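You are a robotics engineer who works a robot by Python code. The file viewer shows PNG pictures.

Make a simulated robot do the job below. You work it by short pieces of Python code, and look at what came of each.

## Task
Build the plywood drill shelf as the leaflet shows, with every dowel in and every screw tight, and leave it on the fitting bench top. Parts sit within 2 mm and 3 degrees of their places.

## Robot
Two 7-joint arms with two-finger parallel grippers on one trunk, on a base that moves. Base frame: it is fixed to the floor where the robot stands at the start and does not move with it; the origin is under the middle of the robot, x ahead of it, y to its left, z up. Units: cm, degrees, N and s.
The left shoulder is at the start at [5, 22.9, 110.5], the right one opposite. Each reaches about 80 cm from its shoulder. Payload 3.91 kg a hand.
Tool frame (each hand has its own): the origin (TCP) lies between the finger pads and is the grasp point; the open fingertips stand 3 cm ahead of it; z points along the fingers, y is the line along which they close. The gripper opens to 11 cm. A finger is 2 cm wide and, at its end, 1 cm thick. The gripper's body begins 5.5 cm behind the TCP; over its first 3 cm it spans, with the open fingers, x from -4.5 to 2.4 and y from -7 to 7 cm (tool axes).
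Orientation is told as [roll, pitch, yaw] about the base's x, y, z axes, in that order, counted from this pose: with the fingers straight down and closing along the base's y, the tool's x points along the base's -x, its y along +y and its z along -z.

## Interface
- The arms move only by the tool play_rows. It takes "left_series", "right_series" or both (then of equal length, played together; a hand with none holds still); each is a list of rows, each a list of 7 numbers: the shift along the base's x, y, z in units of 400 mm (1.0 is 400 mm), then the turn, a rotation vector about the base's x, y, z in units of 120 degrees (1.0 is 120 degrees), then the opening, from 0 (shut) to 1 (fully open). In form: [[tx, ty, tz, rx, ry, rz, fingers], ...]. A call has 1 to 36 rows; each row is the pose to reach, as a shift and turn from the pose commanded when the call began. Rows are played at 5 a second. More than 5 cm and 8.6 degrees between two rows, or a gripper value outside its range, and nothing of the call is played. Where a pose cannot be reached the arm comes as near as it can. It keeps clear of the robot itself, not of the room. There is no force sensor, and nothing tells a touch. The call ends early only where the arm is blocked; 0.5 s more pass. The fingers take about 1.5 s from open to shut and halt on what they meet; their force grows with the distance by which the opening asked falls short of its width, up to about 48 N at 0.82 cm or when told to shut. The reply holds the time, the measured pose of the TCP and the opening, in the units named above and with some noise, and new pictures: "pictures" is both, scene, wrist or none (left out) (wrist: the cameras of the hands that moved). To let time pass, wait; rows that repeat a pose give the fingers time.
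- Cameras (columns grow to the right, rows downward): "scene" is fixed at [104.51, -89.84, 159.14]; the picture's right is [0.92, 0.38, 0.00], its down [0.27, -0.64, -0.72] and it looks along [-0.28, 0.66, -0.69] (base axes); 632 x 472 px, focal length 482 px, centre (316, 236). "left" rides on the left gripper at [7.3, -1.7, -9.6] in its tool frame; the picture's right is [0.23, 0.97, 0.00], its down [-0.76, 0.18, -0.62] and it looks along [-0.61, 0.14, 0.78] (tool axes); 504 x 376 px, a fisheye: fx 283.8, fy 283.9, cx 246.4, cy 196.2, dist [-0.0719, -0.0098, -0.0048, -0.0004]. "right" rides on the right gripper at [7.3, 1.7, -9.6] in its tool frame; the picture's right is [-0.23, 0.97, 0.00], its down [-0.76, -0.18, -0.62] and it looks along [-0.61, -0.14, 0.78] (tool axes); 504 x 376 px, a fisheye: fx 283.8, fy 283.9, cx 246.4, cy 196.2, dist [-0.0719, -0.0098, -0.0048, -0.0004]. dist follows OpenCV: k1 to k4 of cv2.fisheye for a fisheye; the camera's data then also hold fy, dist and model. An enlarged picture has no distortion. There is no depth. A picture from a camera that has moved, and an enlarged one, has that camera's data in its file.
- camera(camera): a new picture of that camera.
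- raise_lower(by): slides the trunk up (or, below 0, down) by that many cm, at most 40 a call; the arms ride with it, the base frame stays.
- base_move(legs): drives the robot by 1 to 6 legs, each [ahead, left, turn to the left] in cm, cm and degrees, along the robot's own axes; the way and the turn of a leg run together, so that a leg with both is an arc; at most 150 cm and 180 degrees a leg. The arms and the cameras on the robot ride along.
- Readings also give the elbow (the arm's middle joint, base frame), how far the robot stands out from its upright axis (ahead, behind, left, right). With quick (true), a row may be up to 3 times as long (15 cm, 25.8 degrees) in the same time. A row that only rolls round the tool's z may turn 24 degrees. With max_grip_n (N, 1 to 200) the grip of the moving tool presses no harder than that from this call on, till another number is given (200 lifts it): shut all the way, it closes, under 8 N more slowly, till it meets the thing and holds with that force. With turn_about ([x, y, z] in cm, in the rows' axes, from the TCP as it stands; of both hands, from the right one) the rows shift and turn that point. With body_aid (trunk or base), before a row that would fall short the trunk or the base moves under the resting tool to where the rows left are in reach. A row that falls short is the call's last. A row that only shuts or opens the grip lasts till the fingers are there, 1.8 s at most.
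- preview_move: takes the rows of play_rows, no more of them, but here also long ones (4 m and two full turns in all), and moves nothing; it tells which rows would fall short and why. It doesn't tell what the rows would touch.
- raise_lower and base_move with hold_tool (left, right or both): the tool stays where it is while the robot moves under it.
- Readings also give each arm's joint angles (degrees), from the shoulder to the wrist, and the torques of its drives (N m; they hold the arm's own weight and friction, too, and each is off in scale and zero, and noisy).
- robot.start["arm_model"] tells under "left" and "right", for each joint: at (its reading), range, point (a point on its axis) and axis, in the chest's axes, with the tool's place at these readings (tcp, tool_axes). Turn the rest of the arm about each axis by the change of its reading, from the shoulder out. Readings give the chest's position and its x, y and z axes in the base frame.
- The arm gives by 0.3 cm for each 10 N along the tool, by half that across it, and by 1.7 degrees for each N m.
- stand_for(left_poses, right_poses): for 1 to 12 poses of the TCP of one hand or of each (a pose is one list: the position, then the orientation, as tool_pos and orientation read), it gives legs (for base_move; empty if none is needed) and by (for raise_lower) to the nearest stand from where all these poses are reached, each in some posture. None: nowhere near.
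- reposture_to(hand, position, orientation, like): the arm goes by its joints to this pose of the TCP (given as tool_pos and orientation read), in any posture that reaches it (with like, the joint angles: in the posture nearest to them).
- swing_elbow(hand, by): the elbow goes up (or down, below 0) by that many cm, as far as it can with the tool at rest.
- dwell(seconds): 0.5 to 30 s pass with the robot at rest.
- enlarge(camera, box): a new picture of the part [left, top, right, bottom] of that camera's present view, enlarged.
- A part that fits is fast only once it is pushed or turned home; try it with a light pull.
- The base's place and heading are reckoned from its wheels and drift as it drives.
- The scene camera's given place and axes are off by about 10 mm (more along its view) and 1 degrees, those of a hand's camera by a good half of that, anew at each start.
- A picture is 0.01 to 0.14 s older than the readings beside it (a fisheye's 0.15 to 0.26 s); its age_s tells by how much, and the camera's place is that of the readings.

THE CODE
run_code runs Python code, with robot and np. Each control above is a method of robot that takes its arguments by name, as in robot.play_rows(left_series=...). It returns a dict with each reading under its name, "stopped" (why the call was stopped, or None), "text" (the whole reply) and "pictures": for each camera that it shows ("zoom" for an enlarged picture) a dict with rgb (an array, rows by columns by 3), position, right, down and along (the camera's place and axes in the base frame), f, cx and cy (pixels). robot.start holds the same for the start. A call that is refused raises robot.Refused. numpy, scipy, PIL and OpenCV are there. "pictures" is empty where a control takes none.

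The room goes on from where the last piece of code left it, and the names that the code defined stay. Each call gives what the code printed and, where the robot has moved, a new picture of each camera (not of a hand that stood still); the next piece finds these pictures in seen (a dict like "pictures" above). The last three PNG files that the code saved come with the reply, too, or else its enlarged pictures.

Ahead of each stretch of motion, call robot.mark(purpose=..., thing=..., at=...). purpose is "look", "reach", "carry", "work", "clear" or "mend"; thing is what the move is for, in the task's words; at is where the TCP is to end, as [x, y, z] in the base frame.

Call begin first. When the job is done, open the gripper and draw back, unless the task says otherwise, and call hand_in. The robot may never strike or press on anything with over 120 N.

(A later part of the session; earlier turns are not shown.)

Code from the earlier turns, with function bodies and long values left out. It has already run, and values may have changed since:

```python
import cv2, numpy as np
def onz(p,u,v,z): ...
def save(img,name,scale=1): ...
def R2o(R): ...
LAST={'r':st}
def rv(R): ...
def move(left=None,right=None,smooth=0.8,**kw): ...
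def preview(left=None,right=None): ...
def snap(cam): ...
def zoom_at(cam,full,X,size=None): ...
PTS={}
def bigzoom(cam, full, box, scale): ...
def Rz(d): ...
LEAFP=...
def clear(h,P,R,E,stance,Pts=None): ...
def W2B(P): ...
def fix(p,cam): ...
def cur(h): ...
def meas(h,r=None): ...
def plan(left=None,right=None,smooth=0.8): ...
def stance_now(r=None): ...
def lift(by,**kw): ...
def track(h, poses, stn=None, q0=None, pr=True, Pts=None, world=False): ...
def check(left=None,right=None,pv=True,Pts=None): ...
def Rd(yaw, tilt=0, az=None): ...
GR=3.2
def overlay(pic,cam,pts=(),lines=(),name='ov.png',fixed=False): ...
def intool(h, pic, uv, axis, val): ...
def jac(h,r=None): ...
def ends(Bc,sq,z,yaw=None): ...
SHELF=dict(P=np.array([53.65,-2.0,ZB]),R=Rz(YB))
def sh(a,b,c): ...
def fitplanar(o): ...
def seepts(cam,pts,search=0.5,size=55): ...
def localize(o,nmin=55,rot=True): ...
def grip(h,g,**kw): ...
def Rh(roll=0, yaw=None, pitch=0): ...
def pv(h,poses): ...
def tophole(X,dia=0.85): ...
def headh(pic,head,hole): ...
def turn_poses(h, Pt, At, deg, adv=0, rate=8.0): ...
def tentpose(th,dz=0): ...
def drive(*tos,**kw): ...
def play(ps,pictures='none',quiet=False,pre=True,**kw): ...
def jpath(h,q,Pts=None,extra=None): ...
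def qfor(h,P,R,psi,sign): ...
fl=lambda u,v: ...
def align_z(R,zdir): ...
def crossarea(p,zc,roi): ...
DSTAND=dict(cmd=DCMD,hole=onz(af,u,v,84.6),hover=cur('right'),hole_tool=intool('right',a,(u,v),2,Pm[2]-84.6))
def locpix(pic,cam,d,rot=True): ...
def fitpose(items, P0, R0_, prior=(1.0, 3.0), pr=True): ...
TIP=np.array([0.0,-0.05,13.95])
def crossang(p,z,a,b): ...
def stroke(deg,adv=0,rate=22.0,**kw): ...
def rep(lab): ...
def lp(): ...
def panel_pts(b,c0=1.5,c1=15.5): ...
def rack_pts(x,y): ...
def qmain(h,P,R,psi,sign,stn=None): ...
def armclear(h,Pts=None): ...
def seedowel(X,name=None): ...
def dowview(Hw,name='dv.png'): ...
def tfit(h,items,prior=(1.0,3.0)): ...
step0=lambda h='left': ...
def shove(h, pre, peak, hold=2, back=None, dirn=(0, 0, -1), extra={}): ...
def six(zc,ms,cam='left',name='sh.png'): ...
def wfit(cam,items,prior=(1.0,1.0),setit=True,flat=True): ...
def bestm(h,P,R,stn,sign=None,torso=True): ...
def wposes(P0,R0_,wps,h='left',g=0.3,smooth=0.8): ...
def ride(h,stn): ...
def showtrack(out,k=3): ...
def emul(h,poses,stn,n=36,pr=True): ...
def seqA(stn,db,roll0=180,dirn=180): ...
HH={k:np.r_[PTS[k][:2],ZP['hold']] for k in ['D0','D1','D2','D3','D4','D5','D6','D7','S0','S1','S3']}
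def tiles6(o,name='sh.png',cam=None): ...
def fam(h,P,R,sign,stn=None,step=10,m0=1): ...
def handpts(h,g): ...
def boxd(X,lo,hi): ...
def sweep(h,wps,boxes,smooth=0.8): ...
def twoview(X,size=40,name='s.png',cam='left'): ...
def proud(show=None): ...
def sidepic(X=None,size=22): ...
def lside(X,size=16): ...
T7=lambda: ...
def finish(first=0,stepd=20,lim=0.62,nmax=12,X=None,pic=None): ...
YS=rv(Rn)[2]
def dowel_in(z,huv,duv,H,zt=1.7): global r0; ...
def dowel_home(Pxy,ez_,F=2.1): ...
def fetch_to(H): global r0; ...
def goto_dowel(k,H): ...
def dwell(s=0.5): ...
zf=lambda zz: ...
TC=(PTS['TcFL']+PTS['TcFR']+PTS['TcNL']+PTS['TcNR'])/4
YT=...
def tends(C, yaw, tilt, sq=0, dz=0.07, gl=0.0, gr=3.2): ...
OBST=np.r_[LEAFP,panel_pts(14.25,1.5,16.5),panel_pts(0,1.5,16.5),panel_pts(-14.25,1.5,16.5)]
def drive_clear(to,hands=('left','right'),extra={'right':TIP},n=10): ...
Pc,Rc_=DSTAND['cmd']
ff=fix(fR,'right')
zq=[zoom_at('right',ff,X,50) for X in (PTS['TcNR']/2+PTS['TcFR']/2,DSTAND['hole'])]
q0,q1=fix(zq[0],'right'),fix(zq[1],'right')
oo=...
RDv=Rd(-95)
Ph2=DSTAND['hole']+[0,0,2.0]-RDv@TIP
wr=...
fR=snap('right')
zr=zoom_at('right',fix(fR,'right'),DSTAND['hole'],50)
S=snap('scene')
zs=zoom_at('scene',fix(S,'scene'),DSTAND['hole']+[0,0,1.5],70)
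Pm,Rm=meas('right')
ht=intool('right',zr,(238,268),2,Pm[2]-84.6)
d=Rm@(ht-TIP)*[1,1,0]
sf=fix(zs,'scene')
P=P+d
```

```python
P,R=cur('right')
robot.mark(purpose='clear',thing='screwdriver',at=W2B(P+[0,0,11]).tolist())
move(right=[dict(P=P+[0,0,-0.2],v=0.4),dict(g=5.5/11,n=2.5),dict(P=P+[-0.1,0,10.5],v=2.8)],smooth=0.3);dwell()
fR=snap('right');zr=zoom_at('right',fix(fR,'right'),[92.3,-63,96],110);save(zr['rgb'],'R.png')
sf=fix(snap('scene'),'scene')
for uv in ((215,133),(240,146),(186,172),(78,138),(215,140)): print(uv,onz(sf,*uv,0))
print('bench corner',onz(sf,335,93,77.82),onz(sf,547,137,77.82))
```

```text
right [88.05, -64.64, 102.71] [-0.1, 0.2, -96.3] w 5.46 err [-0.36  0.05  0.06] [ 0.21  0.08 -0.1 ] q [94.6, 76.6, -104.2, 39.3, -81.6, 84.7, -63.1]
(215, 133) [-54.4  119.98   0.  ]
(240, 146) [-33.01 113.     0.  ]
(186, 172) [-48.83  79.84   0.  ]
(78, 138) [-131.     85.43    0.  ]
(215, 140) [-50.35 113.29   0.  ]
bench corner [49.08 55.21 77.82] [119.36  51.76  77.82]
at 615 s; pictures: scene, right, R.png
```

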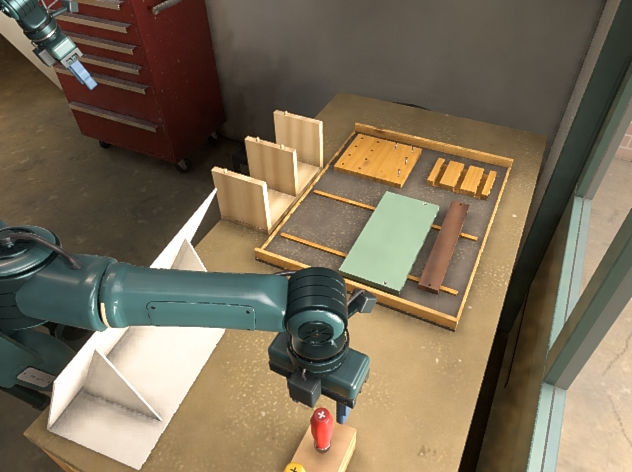

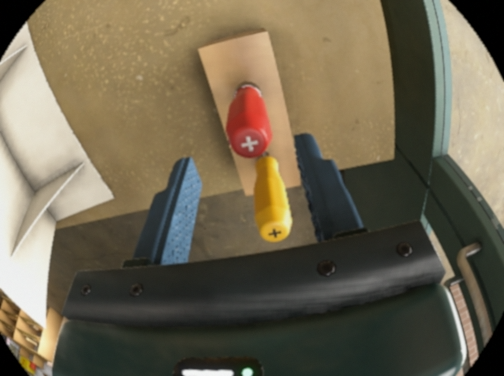

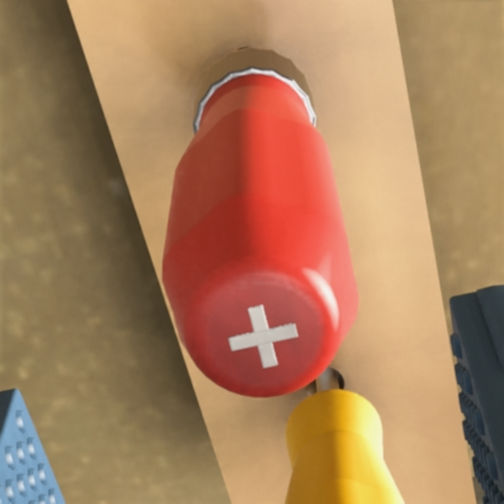

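```python
DRVTOP=onz(fix(zr,'right'),264,336,97.5);DHOLE=DSTAND['hole'].copy();print(DRVTOP)
ext=Rz(YT)[:,0];eyt=Rz(YT)[:,1];TD=25;RDR=Rd(YT-180,TD,YT)
def hook(xoff,depth=0.85):
    # near lower corner of the fingertips at xoff from the board's centre, depth below its top
    corner=TC+ext*xoff+[0,0,-depth];return corner-RDR@np.array([-1,0,3.])
H0=hook(7.0+0.85*np.tan(np.radians(TD))+0.35);H1=H0-ext*(17.05+0.35)
print(H0,H1)
for stn in [(16.6,12,30,118),(16.6,12,35,118),(16.8,16,30,118),(16.8,16,35,118),(16.8,16,40,118),(16.8,16,35,124)]:
    ps=wposes(H0+[0,0,14],RDR,[dict(P=H0),dict(P=H1),dict(P=H1+[0,0,10])],h='right')
    q0=qmain('right',H0+[0,0,14],RDR,90,1,stn)[0]
    if q0 is None: print(stn,'no');continue
    print(stn,end=' ');out=track('right',ps,stn=stn,q0=q0,world=True,Pts=OBST)
    print('   psi90',[round(float(clear('right',P,RDR,qmain('right',P,RDR,90,1,stn)[1],stn,OBST)),1) if qmain('right',P,RDR,90,1,stn)[0] is not None else None for P in (H0,(H0+H1)/2,H1)])
```

```text
[ 92.36 -63.32  97.5 ]
[ 95.76 -10.09  83.17] [78.39 -8.98 83.17]
(16.6, 12, 30, 118) right n 12 min margin 35.5 min clear 6.3 max jump 14 end q [81.0, 87.0, -94.0, 109.0, -118.0, 64.0, 63.0] E [ 50.9 -30.3 117.3] psi 82.0
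   psi90 [8.7, 4.6, 4.8]
(16.6, 12, 35, 118) right n 12 min margin 32.4 min clear 7.7 max jump 17 end q [94.0, 96.0, -108.0, 112.0, -118.0, 64.0, 63.0] E [ 50.6 -30.  117.3] psi 82.0
   psi90 [8.8, 4.5, 4.8]
(16.8, 16, 30, 118) right n 12 min margin 19.1 min clear 8.1 max jump 26 end q [101.0, 93.0, -115.0, 108.0, -116.0, 62.0, 57.0] E [ 48.5 -28.  117.2] psi 82.0
   psi90 [8.9, 7.0, 4.6]
(16.8, 16, 35, 118) right n 12 min margin 33.6 min clear 8.7 max jump 18 end q [84.0, 101.0, -99.0, 110.0, -116.0, 60.0, 57.0] E [ 48.4 -27.4 118.1] psi 80.0
   psi90 [8.8, 6.9, 4.6]
(16.8, 16, 40, 118) right n 12 min margin 31.6 min clear 9.1 max jump 12 end q [43.0, 111.0, -72.0, 112.0, -111.0, 45.0, 62.0] E [ 49.9 -24.8 125.2] psi 62.0
   psi90 [8.7, 6.9, 4.6]
(16.8, 16, 35, 124) right n 12 min margin 34.1 min clear 9.1 max jump 18 end q [20.0, 98.0, -54.0, 106.0, -120.0, 43.0, 69.0] E [ 51.8 -25.1 127.2] psi 62.0
   psi90 [12.3, 8.6, 5.7]
at 615 s; pictures: none, as the robot has not moved
```

```python
TD=30;RDR=Rd(YT-180,TD,YT);H0=hook(7.0+0.85*np.tan(np.radians(TD))+0.35);H1=H0-ext*(17.05+0.35)
stG=(16.6,12,24,118)
ps=wposes(H0+[-3,0,14],RDR,[dict(P=H0),dict(P=H1),dict(P=H1+[0,0,10])],h='right')
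track('right',ps,stn=stG,q0=qmain('right',H0+[-3,0,14],RDR,90,1,stG)[0],world=True,Pts=OBST)
s0=stance_now();Q=Rz(s0[2]-stG[2]);Pt_=np.array([s0[0],s0[1],s0[3]])+Q@(H0+[-3,0,14]-np.array([stG[0],stG[1],stG[3]]));Rt_=Q@RDR;print(Pt_,R2o(Rt_))
P,R=cur('right');wr=[dict(P=P+[-1,6,2],v=3),dict(P=Pt_,R=Rt_,g=9/11)]
check(right=wr,Pts=OBST)
robot.mark(purpose='reach',thing='top',at=W2B(H0).tolist())
move(right=wr);drive_clear((*stG[:3],124),extra={})
```

```text
right n 12 min margin 30.5 min clear 5.7 max jump 14 end q [76.0, 78.0, -90.0, 108.0, -125.0, 64.0, 67.0] E [ 50. -31. 116.] psi 84.0
[ 85.97 -32.   103.01] [   0.     30.   -148.27]
right n 12 min margin 28.7 min clear 13.4 max jump 12 end q [91.0, 60.0, -100.0, 68.0, -106.0, 58.0, 43.0] E [ 64.5 -63.6 123.8] psi 82.0
every row is in reach
right [82.45, -33.19, 102.96] [-0.1, 30.1, -149.5] w 8.98 err [-0.15  0.14 -0.05] [ 0.13 -0.04  0.02] q [92.7, 59.7, -103.7, 68.3, -105.0, 56.5, 43.7]
left [34.0, 32.1, 29.1, 27.3, 24.5, 22.7, 22.7, 24.4, 27.4, 30.7, 34.2] end [ 43.3  46.5 110.8]
right [14.0, 14.0, 14.0, 14.0, 14.0, 13.9, 14.0, 14.0, 14.0, 14.7, 16.4] end [ 92.4 -10.  102.9]
at 618 s; pictures: scene, right
```

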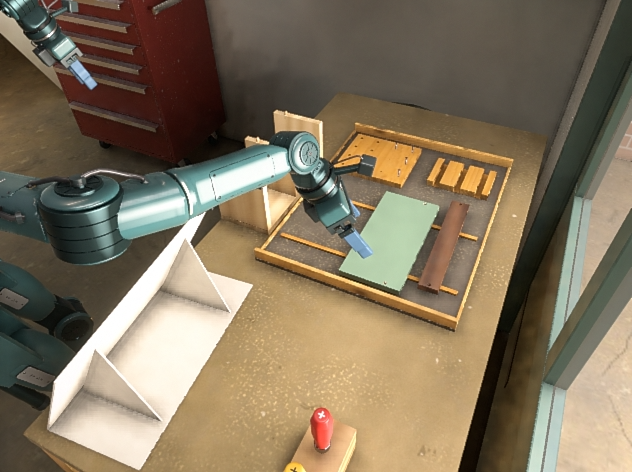

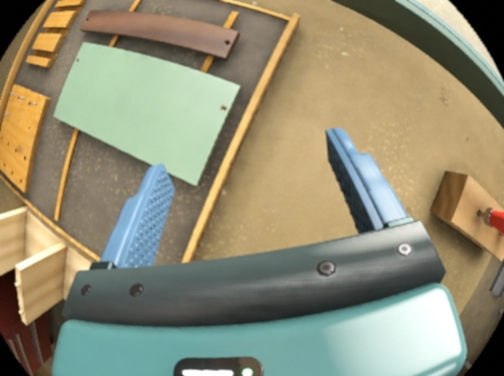

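```python
drive(stG[:3]);lift(118-stance_now()[3]);dwell()
fR=snap('right');ff=fix(fR,'right')
ks=['T_sL','T_sR','W_L','W_R'];zq=[zoom_at('right',ff,PTS[k],60) for k in ks]
save(np.concatenate([np.concatenate([overlay(q,'right',[PTS[k]],name=None) for q,k in zip(zq[i:i+2],ks[i:i+2])],1) for i in (0,2)],0),'R.png')
```

```text
legs [[51.5, 49.7, -35.4]]
None base [14.26, 12.28, 21.1] chest [14.19, 12.34, 124.16] t 623.3 out [64.9, 29.5, 54.2, 56.9]
left [42.77, 45.4, 110.9] [0.4, 19.8, -150.3] w 3.25 err [0. 0. 0.] [0. 0. 0.] q [91.7, 57.9, -81.0, 133.4, 78.2, -94.2, -97.6]
right [88.87, -13.36, 103.03] [-0.1, 30.1, 173.3] w 8.98 err [0. 0. 0.] [0. 0. 0.] q [92.7, 59.6, -103.7, 68.3, -105.0, 56.5, 43.6]
now [ 16.6  12.2  23.3 124.2]
None base [14.27, 12.31, 21.1] chest [14.25, 12.4, 118.21] t 624.7 out [65.0, 29.5, 54.2, 56.9]
left [42.83, 45.38, 104.79] [0.5, 19.8, -150.3] w 3.25 err [0. 0. 0.] [0. 0. 0.] q [91.2, 57.9, -80.8, 133.4, 77.8, -94.2, -97.7]
right [89.03, -13.21, 96.94] [-0.1, 30.1, 173.3] w 8.98 err [0. 0. 0.] [0. 0. 0.] q [91.9, 59.7, -102.5, 68.2, -105.5, 56.7, 43.6]
at 625 s; pictures: scene, right, left, R.png
```

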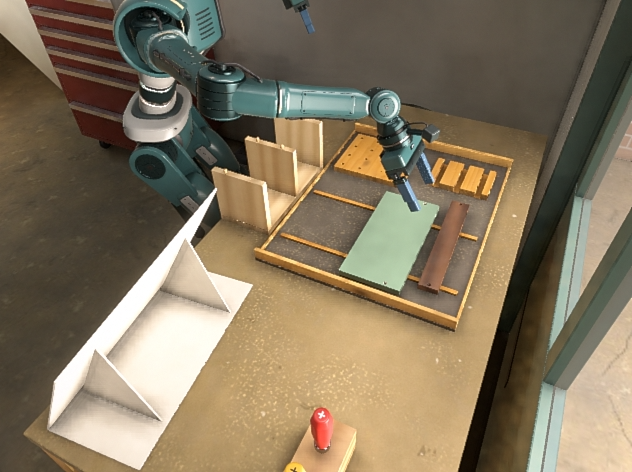

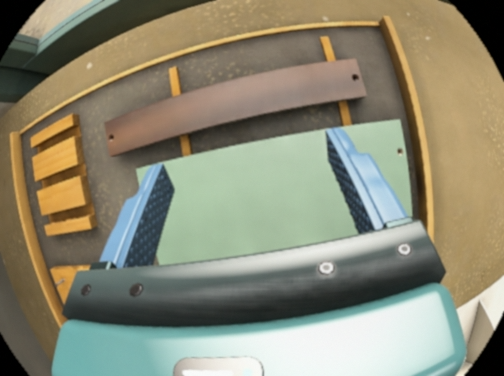

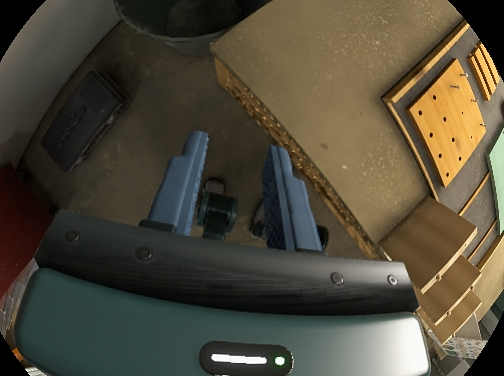

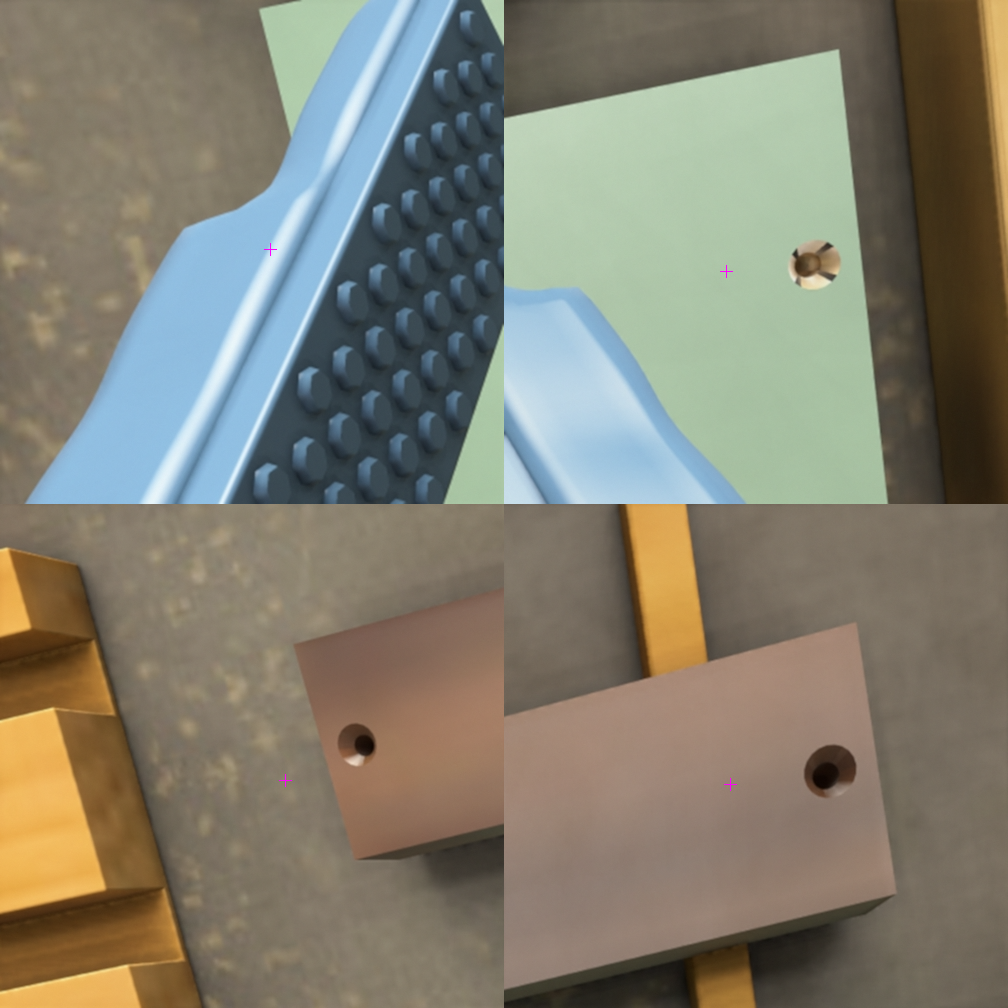

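```python
oo=[dict(n=72,W=PTS[k],X=onz(fix(q,'right'),*uv,80.88)) for q,uv,k in ((zq[0],(259,9),'TcFL'),(zq[1],(310,265),'T_sR'),(zq[1],(335,49),'TcFR'),(zq[2],(357,241),'W_L'),(zq[3],(326,267),'W_R'))]
for a in oo: print((a['X']-a['W']).round(2))
localize(oo);print(np.round(stance_now(),1))
wr=[dict(P=H0+[0,0,3.0],R=RDR),dict(P=H0+[0,0,1.6],v=1.4)]
check(right=wr+[dict(P=H0),dict(P=H1)],Pts=OBST)
move(right=wr);dwell()
fR=snap('right');z=bigzoom('right',fR,[120,90,400,230],4);overlay(z,'right',[],[[PTS['TcFL'],PTS['TcFR']],[PTS['WcNL'],PTS['WcNR']]],name='R.png')
S=snap('scene');zs=zoom_at('scene',fix(S,'scene'),[96,-12,82],80);save(zs['rgb'],'s.png')
```

```text
[ 0.18 -1.55  0.  ]
[-0.3  -1.39  0.  ]
[-0.3 -1.5  0. ]
[ 0.2  -1.77  0.  ]
[-0.29 -1.58  0.  ]
stand [2.22 0.27 3.14] dth 0.99 res 0.128
[ 16.4  12.5  24.2 118.2]
right n 10 min margin 29.6 min clear 6.0 max jump 14 end q [79.0, 72.0, -112.0, 99.0, -134.0, 48.0, 80.0] E [ 52.4 -28.1 115.3] psi 70.0
every row is in reach
right [92.08, -14.59, 84.61] [-0.1, 30.1, 173.3] w 8.98 err [-0.05 -0.15 -0.11] [ 0.07 -0.11  0.16] q [74.8, 47.0, -100.1, 42.4, -97.8, 41.1, 32.4]
at 627 s; pictures: scene, right, R.png, s.png
```

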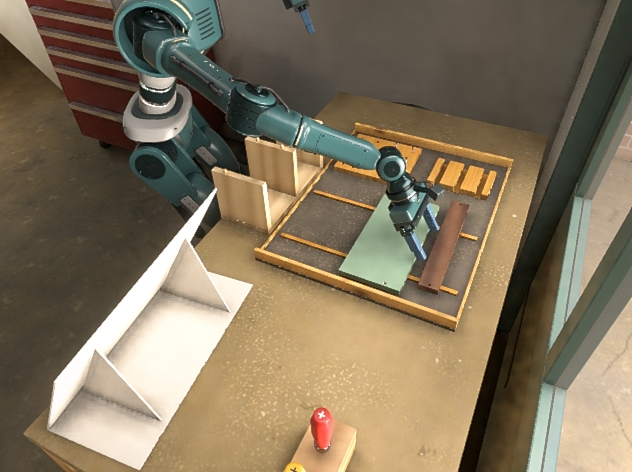

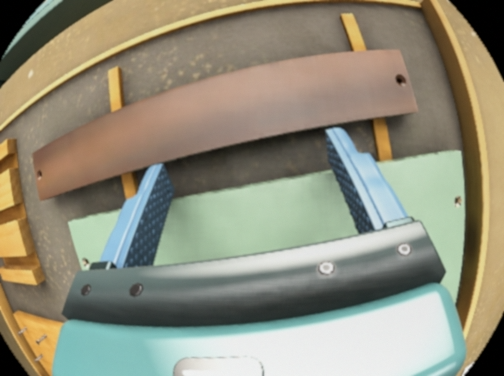

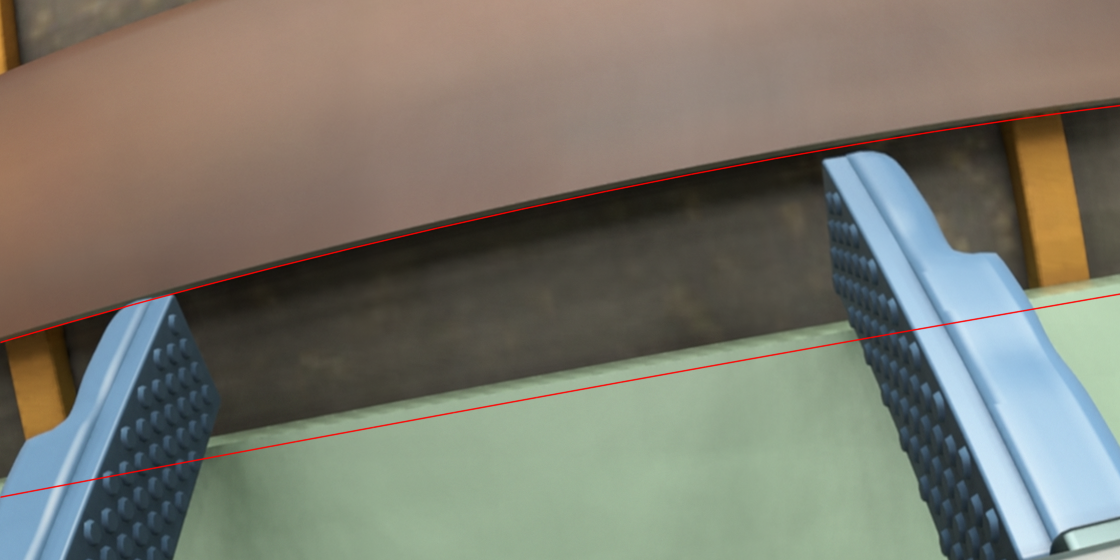

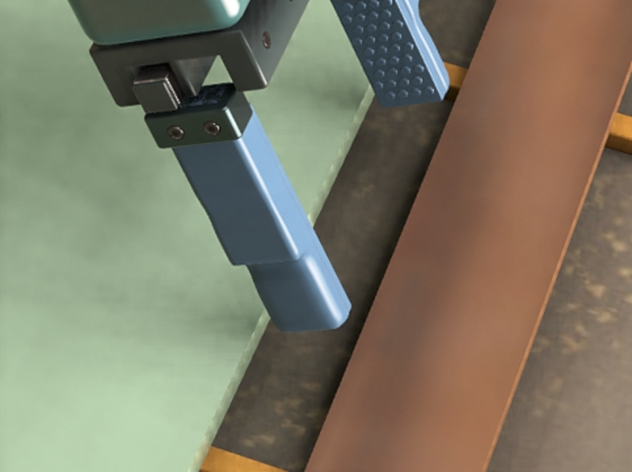

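```python
r0=LAST['r'];H0b=H0+ext*0.15+[0,0,0.08];H1b=H1+ext*0.15+[0,0,0.08]
robot.mark(purpose='work',thing='top (draw it near)',at=W2B(H1b).tolist())
move(right=[dict(P=H0b,v=0.8),dict(P=H0b-ext*0.8,v=0.5),dict(P=H1b+ext*1.5,v=1.7),dict(P=H1b,v=0.8)],smooth=0.3);dwell();armclear('right');step0('right')
S=snap('scene');sf=fix(S,'scene');zs=zoom_at('scene',sf,[72,-9,81],140);TC2=TC-ext*17.05
cs=[TC2+ext*a+eyt*b for a,b in ((-7,-15),(7,-15),(7,15),(-7,15))];overlay(zs,'scene',cs,name='s.png')
```

```text
right [74.87, -12.4, 83.24] [0.0, 30.2, 173.2] w 8.98 err [-0.13 -0.    0.04] [-0.02 -0.2   0.01] q [77.2, 72.6, -108.5, 99.4, -134.3, 48.8, 78.4]
elbow [ 52.1 -28.1 114.6] clear 5.8
cmd [78.36 -8.98 83.2 ] meas [78.25 -8.99 83.17] err [-0.11 -0.02 -0.03] rot [-0.01 -0.1   0.01] F [-3.7  4.5 -3.7 -1.  -0.7 -0.5]
at 631 s; pictures: scene, right, s.png
```

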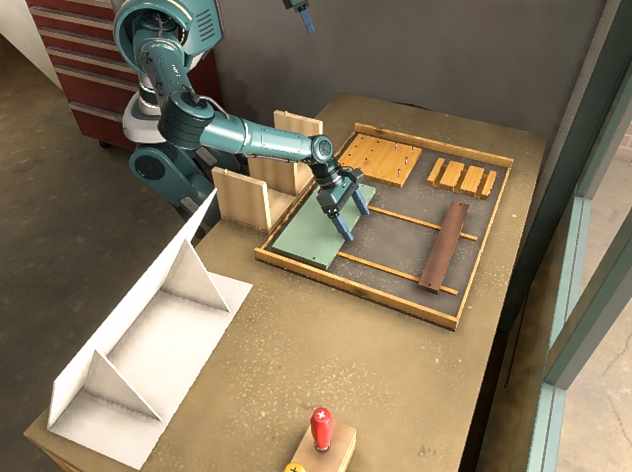

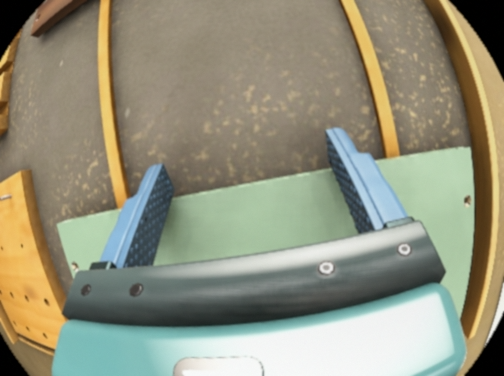

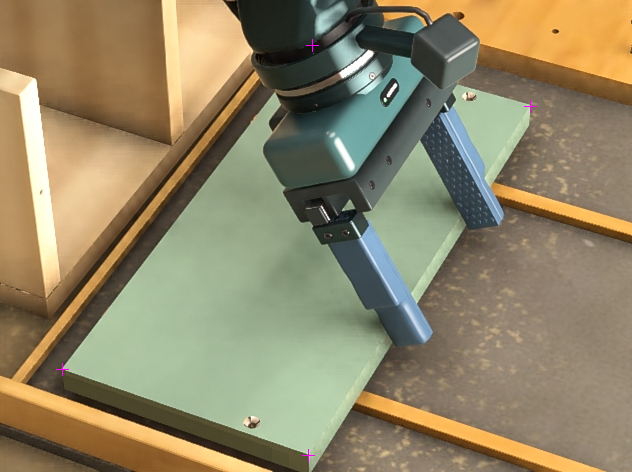

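```python
cs_px=[(63,372),(309,459),(530,108)];sf=fix(zs,'scene')
oo=[dict(M=np.array(m),X=onz(sf,*uv,80.88)) for uv,m in zip(cs_px+[(251,421),(470,97)],[(-7,-15,0),(7,-15,0),(7,15,0),(3.5,-14.25,0),(3.5,14.25,0)])]
Pb,Rb=fitplanar(oo);TC2=np.r_[Pb[:2],80.88];YT2=rv(Rb)[2]
stB=(17.0,16.3,-14,118);pl,pr=ends(TC2,0,82.53,YT2);print(pl,pr)
RR2=Rd(YT2-180);RL2=Rd(YT2-90)
for psi in (110,90,70):
    q,E=qmain('right',pr,RR2,psi,1,stB);print('R',psi,q.round(),E.round(),round(clear('right',pr,RR2,E,stB,OBST),1))
    q,E=qmain('left',pl,RL2,-psi,-1,stB);print('L',psi,None if q is None else (q.round(),E.round(),round(clear('left',pl,RL2,E,stB,OBST),1)))
P,R=cur('right');wr=[dict(P=P+ext*0.8+[0,0,2.5],v=2),dict(P=pr+[2,3,12],R=RR2,g=GR/11),dict(P=pr+[0,0,14],v=2.5)]
check(right=wr,Pts=OBST)
```

```text
fit [71.44 -8.64] -3.58 res 0.197
[72.44  7.33 82.53] [ 70.34 -26.2   82.53]
R 110 [  68.   20.  -67.   33. -114.   80.    0.] [ 41. -23. 107.] 3.3
L 110 (array([ 66.,   6., -77.,  52.,  65., -83., -35.]), array([ 55.,  32., 106.]), np.float64(5.0))
R 90 [ 73.  21. -88.  33. -95.  75.   2.] [ 42. -23. 110.] 3.1
L 90 (array([ 75.,   7., -96.,  52.,  82., -75., -32.]), array([ 57.,  32., 110.]), np.float64(5.0))
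R 70 [  79.   21. -110.   33.  -75.   69.    1.] [ 42. -23. 112.] 3.2
L 70 (array([  83.,    4., -115.,   52.,  100.,  -66.,  -33.]), array([ 57.,  30., 113.]), np.float64(5.0))
right n 9 min margin 11.5 min clear 6.6 max jump 30 end q [119.0, 97.0, -120.0, 93.0, -94.0, 89.0, 25.0] E [ 41.7 -35.2 115.9] psi 92.0
every row is in reach
at 631 s; pictures: scene
```

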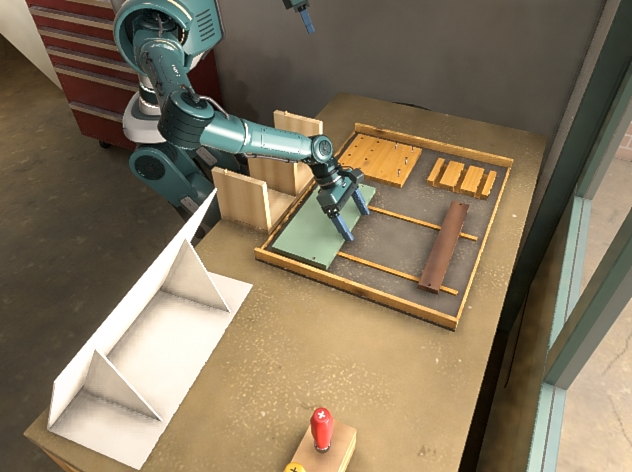

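```python
wr=[dict(P=P+ext*0.8+[0,0,2.5],v=2),dict(P=np.array([74,-13,94.]),R=Rd(YT2-180,10),g=GR/11,v=3)]
check(right=wr,Pts=OBST)
robot.mark(purpose='reach',thing='top',at=W2B(pr).tolist())
move(right=wr)
r=drive(stB[:3],hold_tool='right');dwell();armclear('right')
fR=snap('right');fL=snap('left')
o=seepts('left',[(k,HH[k],0.8) for k in ('D0','D3','D7','D4')]+[('S0',HH['S0'],0.4)],search=1.2,size=60);tiles6(o)
```

```text
right n 6 min margin 31.7 min clear 6.6 max jump 9 end q [90.0, 83.0, -99.0, 103.0, -100.0, 74.0, 49.0] E [ 48.  -31.9 117.5] psi 84.0
every row is in reach
right [70.31, -16.2, 93.95] [0.2, 9.9, 173.6] w 3.24 err [-0.11 -0.02 -0.05] [-0.17  0.12  0.28] q [92.2, 83.3, -102.2, 102.8, -99.6, 73.7, 49.1]
legs [[1.0, 3.9, -38.2]]
None base [15.01, 16.62, -17.9] chest [15.03, 16.21, 118.16] t 639.4 out [70.5, 29.5, 54.3, 38.9]
left [58.19, 23.82, 104.9] [0.4, 19.8, 170.4] w 3.25 err [0. 0. 0.] [0. 0. 0.] q [91.0, 57.9, -80.9, 133.4, 77.6, -94.1, -97.6]
right [69.79, -17.23, 93.84] [0.1, 9.8, 172.4] w 3.24 err [0. 0. 0.] [0. 0. 0.] q [87.6, 21.3, -97.3, 59.3, -92.4, 73.2, 28.8]
now [ 16.9  16.3 -13.8 118.2]
elbow [ 43.  -23.1 116.9] clear 10.5
left D0 72 [67.19 13.74 80.31] d [-0.13 -0.02  0.  ]
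left D3 72 [68.09 27.77 80.31] d [-0.16 -0.07  0.  ]
left D7 72 [73.07 27.46 80.31] d [-0.15 -0.08  0.  ]
left D4 72 [72.17 13.43 80.31] d [-0.14 -0.05  0.  ]
left S0 72 [78.2  14.05 80.31] d [-0.17 -0.03  0.  ]
at 640 s; pictures: scene, right, left, sh.png
```

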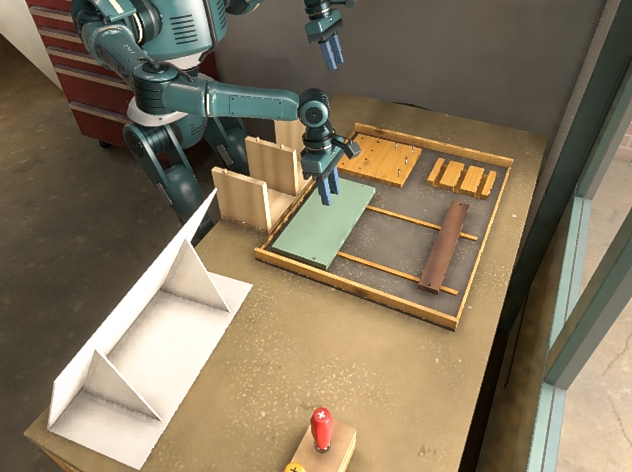

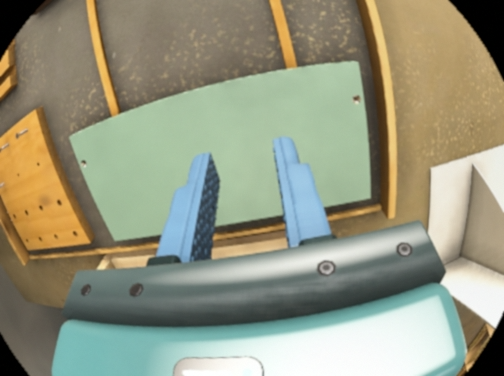

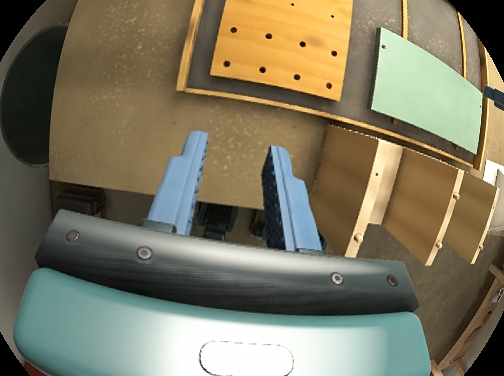

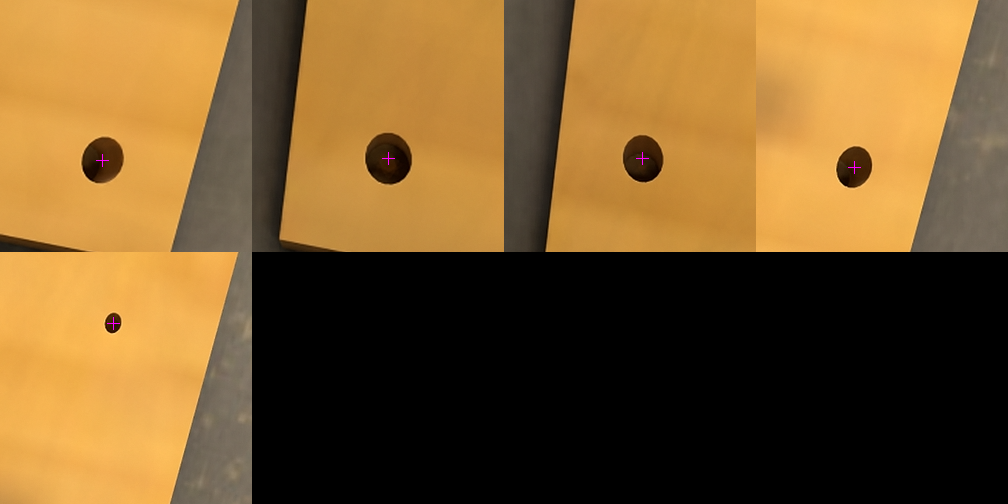

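```python
localize(o,rot=False)
oo=seepts('right',[('sL',TC2+Rz(YT2)@[3.5,14.25,0],0.8),('sR',TC2+Rz(YT2)@[3.5,-14.25,0],0.8)],search=0,size=50)
pl,pr=ends(TC2,-0.4,82.53,YT2)
wl=[dict(P=np.array([68,14,98.]),R=Rd(YT2-125,5),g=7/11),dict(P=pl+[0,0,5.5],R=RL2),dict(P=pl+[0,0,3.2],v=1.6)]
wr=[dict(P=pr+[0.3,0.8,7.5],R=RR2),dict(P=pr+[0,0,3.2],v=1.6)]
check(left=wl,right=wr,Pts=OBST)
move(left=wl,right=wr);dwell();armclear('right');armclear('left')
fR=snap('right');fL=snap('left')
zR=bigzoom('right',fR,[130,40,330,260],3.5);zL=bigzoom('left',fL,[100,60,400,260],3)
cs=[TC2+Rz(YT2)@[a,b,0] for a,b in ((-7,-15),(7,-15),(7,15),(-7,15),(-7,-15))]
overlay(zR,'right',[],[cs],name='R.png');overlay(zL,'left',[],[cs],name='L.png')
```

```text
stand [2.48 0.38 4.13] dth 0.0 res 0.029
right sL 67 [76.    5.52 80.88] d [0.18 0.16 0.  ]
right sR 39 [ 74.25 -22.79  80.88] d [0.2  0.28 0.  ]
left n 16 min margin 12.8 min clear 4.1 max jump 7 end q [76.0, 9.0, -91.0, 57.0, 80.0, -80.0, -31.0] E [ 57.1  33.  110.5] psi -94.0
right n 16 min margin 36.5 min clear 2.8 max jump 3 end q [78.0, 25.0, -95.0, 39.0, -89.0, 76.0, 4.0] E [ 41.2 -24.9 112.2] psi 84.0
every row is in reach
left [69.56, 3.54, 85.61] [-0.2, 0.1, -97.7] w 7.04 err [-0.09 -0.07 -0.12] [0.13 0.18 0.01] q [72.1, 8.7, -83.7, 56.7, 73.4, -83.4, -31.8]
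right [64.97, -30.46, 85.84] [-0.3, 0.1, 172.5] w 3.24 err [-0.07  0.01  0.11] [ 0.28 -0.14  0.21] q [79.1, 25.4, -96.7, 39.5, -87.4, 75.1, 4.0]
elbow [ 41.3 -25.  112.3] clear 2.7
elbow [ 56.9  32.9 108.8] clear 4.7
at 644 s; pictures: scene, right, left, R.png, L.png
```

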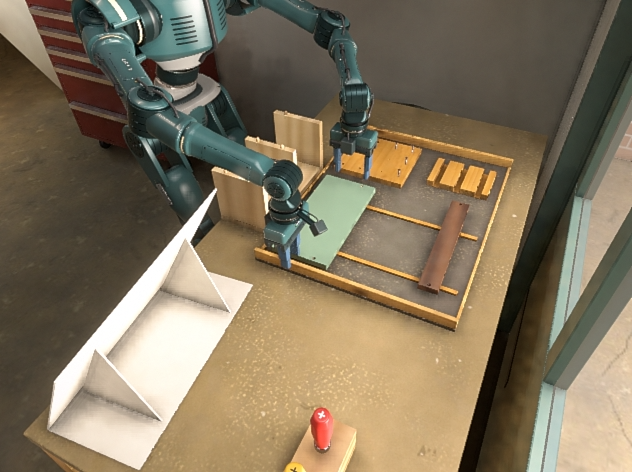

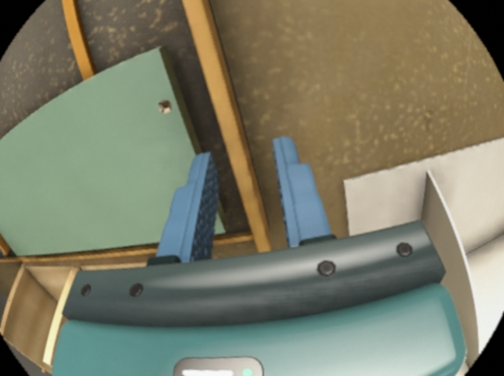

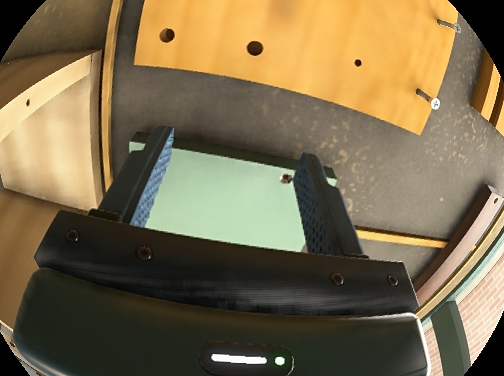

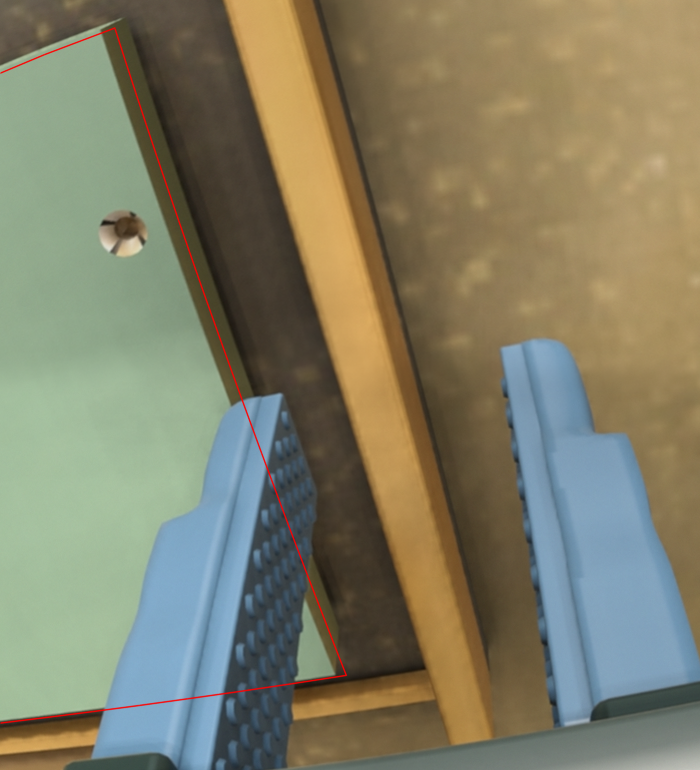

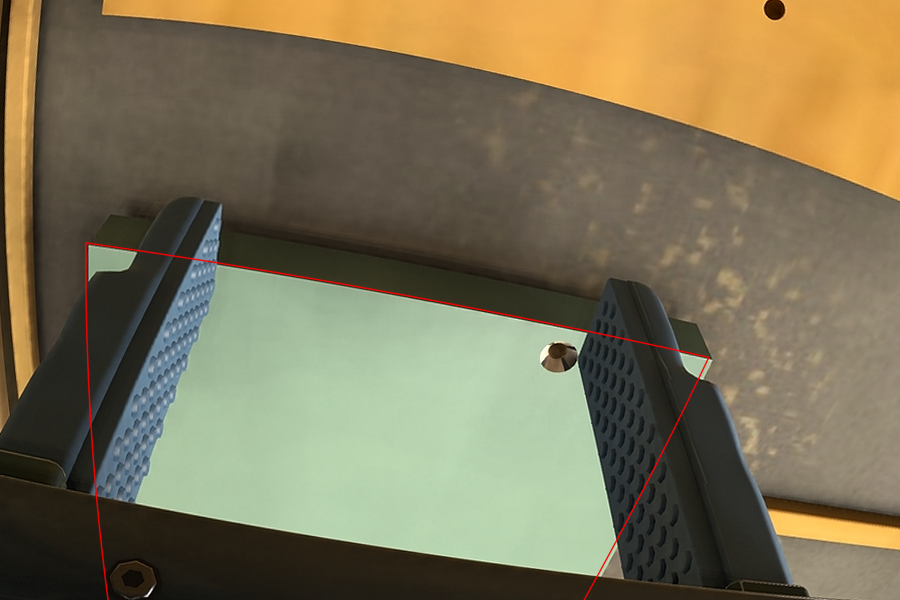

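```python
PmR,RmR=meas('right');PmL,RmL=meas('left')
cr=[intool('right',zR,uv,2,PmR[2]-80.88) for uv in ((101,32),(336,675))];wr_=[intool('right',zR,uv,2,PmR[2]-81.6) for uv in ((225,0),(455,745))]
cl=[intool('left',zL,uv,2,PmL[2]-80.88) for uv in ((88,244),(712,359))];print('R',cr,'wall',wr_);print('L',cl)
mr=(cr[0]+cr[1])/2;ml=(cl[0]+cl[1])/2
dR=RmR@np.array([mr[0],mr[1]+(1.6+1.0+0.35),0]);dL=RmL@np.array([ml[0]+1.35,ml[1]-0.05,0]);print(dR,dL)
```

```text
R [array([ 7.12, -3.14,  4.96]), array([-6.93, -3.16,  4.96])] wall [array([ 7.  , -0.98,  4.24]), array([-9.01, -0.97,  4.24])]
L [array([-1.29, -6.77,  4.74]), array([-1.31,  7.26,  4.74])]
[0.1 0.2 0. ] [ 0.2   0.04 -0.  ]
at 644 s; pictures: none, as the robot has not moved
```

```python
PL_,RLc=cur('left');PR_,RRc=cur('right');e2=Rz(YT2)[:,1]
gl=np.r_[(PL_+dL)[:2],82.62];gr=np.r_[(PR_+dR)[:2],82.45]
move(left=[dict(P=gl+[0,0,2.2],n=2),dict(P=gl,n=3)],right=[dict(P=gr+[0,0,2.2],n=2),dict(P=gr,n=3)],smooth=0.3,quiet=True);r0=LAST['r']
gl=gl-e2*1.1;gr=gr+e2*1.1
move(left=dict(P=gl,n=3),right=dict(P=gr,n=3),quiet=True);step0('left');step0('right')
robot.mark(purpose='carry',thing='top',at=W2B(sh(0,-17,18.6)).tolist())
move(left=dict(P=gl+[0,0,3],n=4),right=dict(P=gr+[0,0,3],n=4),quiet=True);dwell();step0('left');step0('right')
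fR=snap('right');fL=snap('left')
zR=bigzoom('right',fR,[100,40,300,280],3.5);zL=bigzoom('left',fL,[60,100,400,260],3)
save(zR['rgb'],'R.png');save(zL['rgb'],'L.png')
```

```text
cmd [72.59  6.67 82.62] meas [72.86  7.32 82.63] err [0.27 0.65 0.01] rot [ 1.01  0.13 -0.29] F [-1.5 -9.7  0.  -0.2 -0.5  0.3]
cmd [ 70.49 -25.31  82.45] meas [ 70.43 -26.12  82.5 ] err [-0.05 -0.81  0.05] rot [-0.71 -0.15 -0.29] F [ 3.9 11.6 -2.7  0.3  0.5  0.1]
cmd [72.59  6.67 85.62] meas [72.71  7.24 85.24] err [ 0.12  0.57 -0.38] rot [ 1.11  0.13 -0.39] F [-2.6 -7.   4.  -0.6 -0.5  0.3]
cmd [ 70.49 -25.31  85.45] meas [ 70.24 -26.03  85.42] err [-0.25 -0.72 -0.03] rot [-0.8  -0.05 -0.39] F [ 3.4 11.8  1.7  0.4  0.7  0.1]
at 649 s; pictures: scene, right, left, R.png, L.png
```

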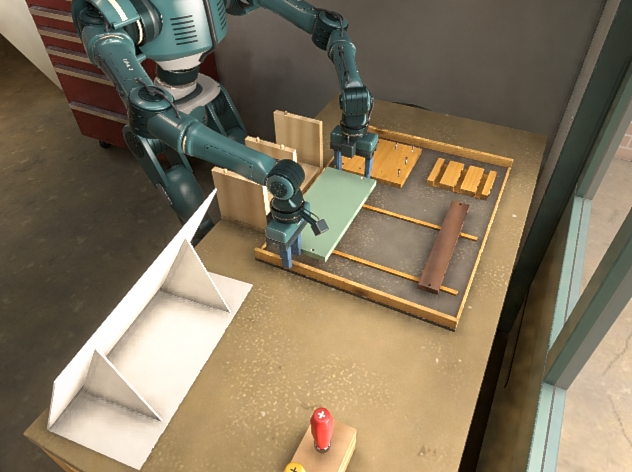

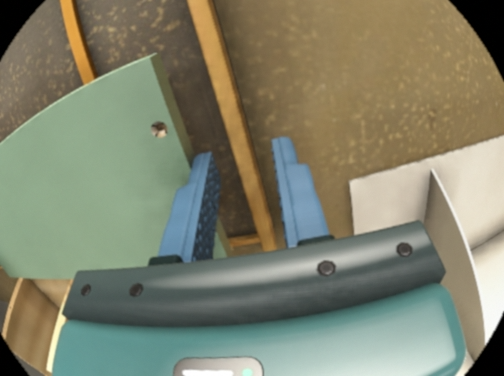

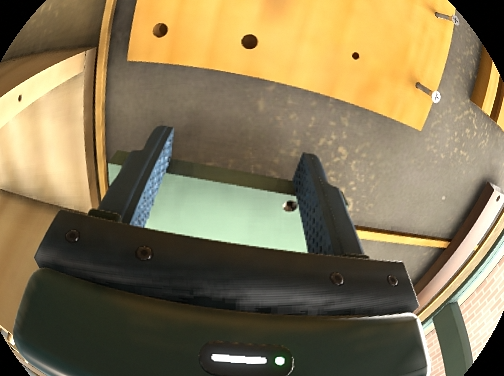

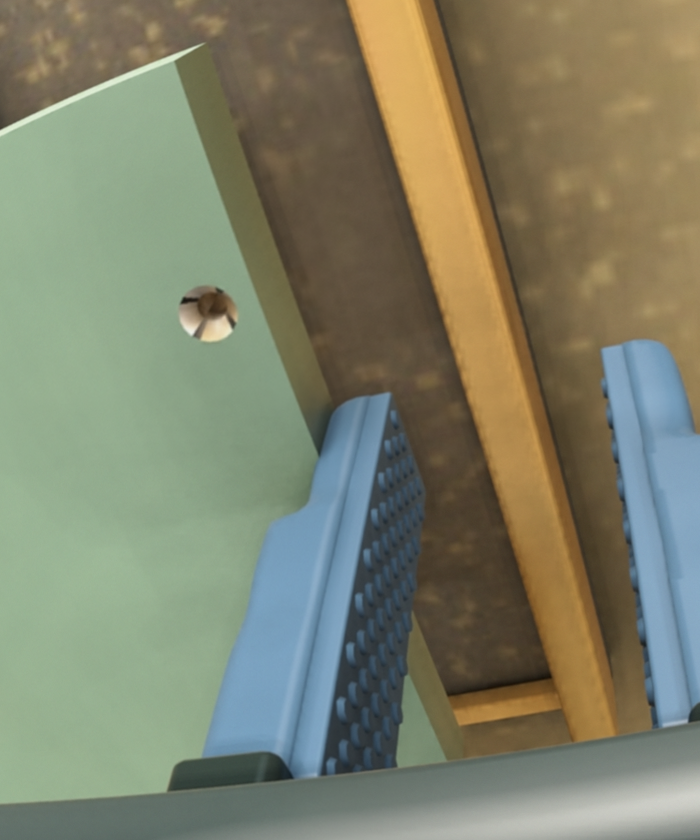

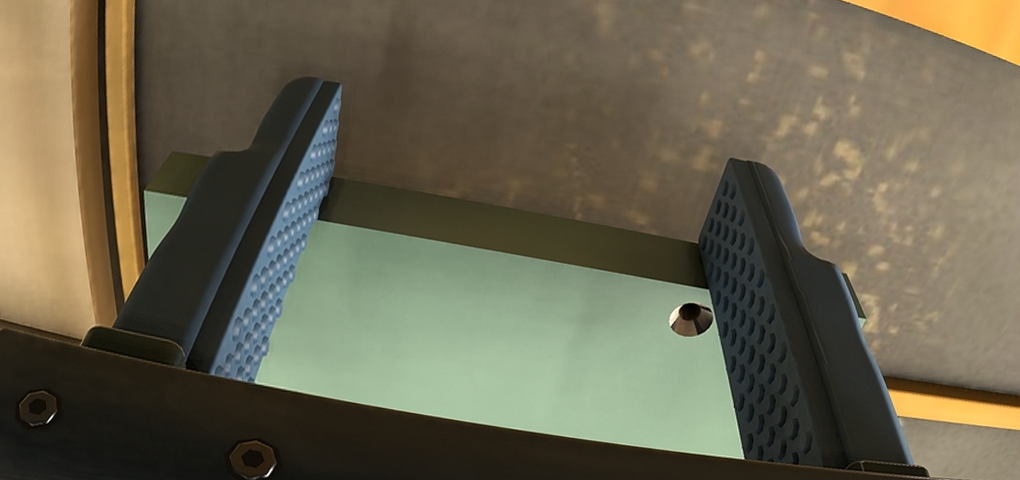

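```python
Bc=((gl+e2*1.1-e2*1.35)+(gr-e2*1.1+e2*2.95))/2;Bc[2]=0;print(Bc)
Q=Rz(YS-YT2);Sc=np.r_[SHELF['P'][:2],0]
gl2=gl-e2*0.2;gr2=gr+e2*0.2
def bw(s,dz):
    Qs=Rz((YS-YT2)*s);c=Bc+(Sc-Bc)*s
    return dict(P=c+Qs@(gl2-Bc)+[0,0,dz],R=Qs@RLc),dict(P=c+Qs@(gr2-Bc)+[0,0,dz],R=Qs@RRc)
DZ=94.32+1.3-79.38+0.15
seq=[(0,6,2),(0.03,14,3.5),(0.2,DZ+1.3,2.5),(0.9,DZ+1.0,6),(1,DZ,2)]
wl=[dict(bw(s,dz)[0],n=n,v=9) for s,dz,n in seq];wr=[dict(bw(s,dz)[1],n=n,v=9) for s,dz,n in seq]
check(left=wl,right=wr,Pts=LEAFP)
move(left=wl,right=wr);dwell();step0('left');step0('right');armclear('right',LEAFP)
fR=snap('right');fL=snap('left')
zR=bigzoom('right',fR,[100,30,300,280],3.6);zL=bigzoom('left',fL,[70,60,400,260],3.3)
ln=lambda b,c:[sh(-7,b,c),sh(7,b,c)]
overlay(zR,'right',[sh(7,-15,15.5),sh(-7,-15,15.5),sh(7,-15,0)],[],name='R.png');overlay(zL,'left',[sh(7,15,15.5),sh(-7,15,15.5),sh(-7,15,0),sh(7,15,0)],name='L.png')
S=snap('scene');zs=zoom_at('scene',fix(S,'scene'),sh(0,-3,16),150);save(zs['rgb'],'s.png',2)
```

```text
[71.59 -8.52  0.  ]
left n 17 min margin 14.5 min clear 36.6 max jump 6 end q [79.0, 27.0, -78.0, 114.0, 83.0, -100.0, 5.0] E [ 57.5  42.6 113. ] psi -102.0
right n 17 min margin 28.9 min clear 3.8 max jump 7 end q [102.0, 57.0, -105.0, 111.0, -86.0, 83.0, 43.0] E [ 28.1 -35.8 121.3] psi 82.0
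every row is in reach
left [52.58, 11.01, 98.77] [0.0, 1.6, -98.0] w 7.04 err [ 0.13  0.82 -0.24] [ 1.58 -0.23  0.29] q [76.8, 27.3, -78.0, 114.3, 81.9, -101.6, 4.9]
right [47.65, -22.08, 98.58] [1.5, 0.0, 171.4] w 2.99 err [-0.14 -0.97 -0.26] [-1.48  0.22 -0.31] q [92.1, 58.6, -94.6, 110.9, -91.0, 87.9, 42.9]
cmd [54.83 13.05 99.01] meas [54.9  13.87 98.76] err [ 0.07  0.81 -0.25] rot [ 1.6  -0.11  0.29] F [ -0.8 -15.2   1.6  -1.1   0.3   0.2]
cmd [ 52.44 -18.51  98.84] meas [ 52.37 -19.5   98.58] err [-0.07 -1.   -0.26] rot [-1.5   0.11 -0.31] F [ 5.  27.3  2.   0.   0.6  0.1]
elbow [ 27.9 -36.2 119.4] clear 9.7
at 653 s; pictures: scene, right, left, R.png, L.png, s.png
```

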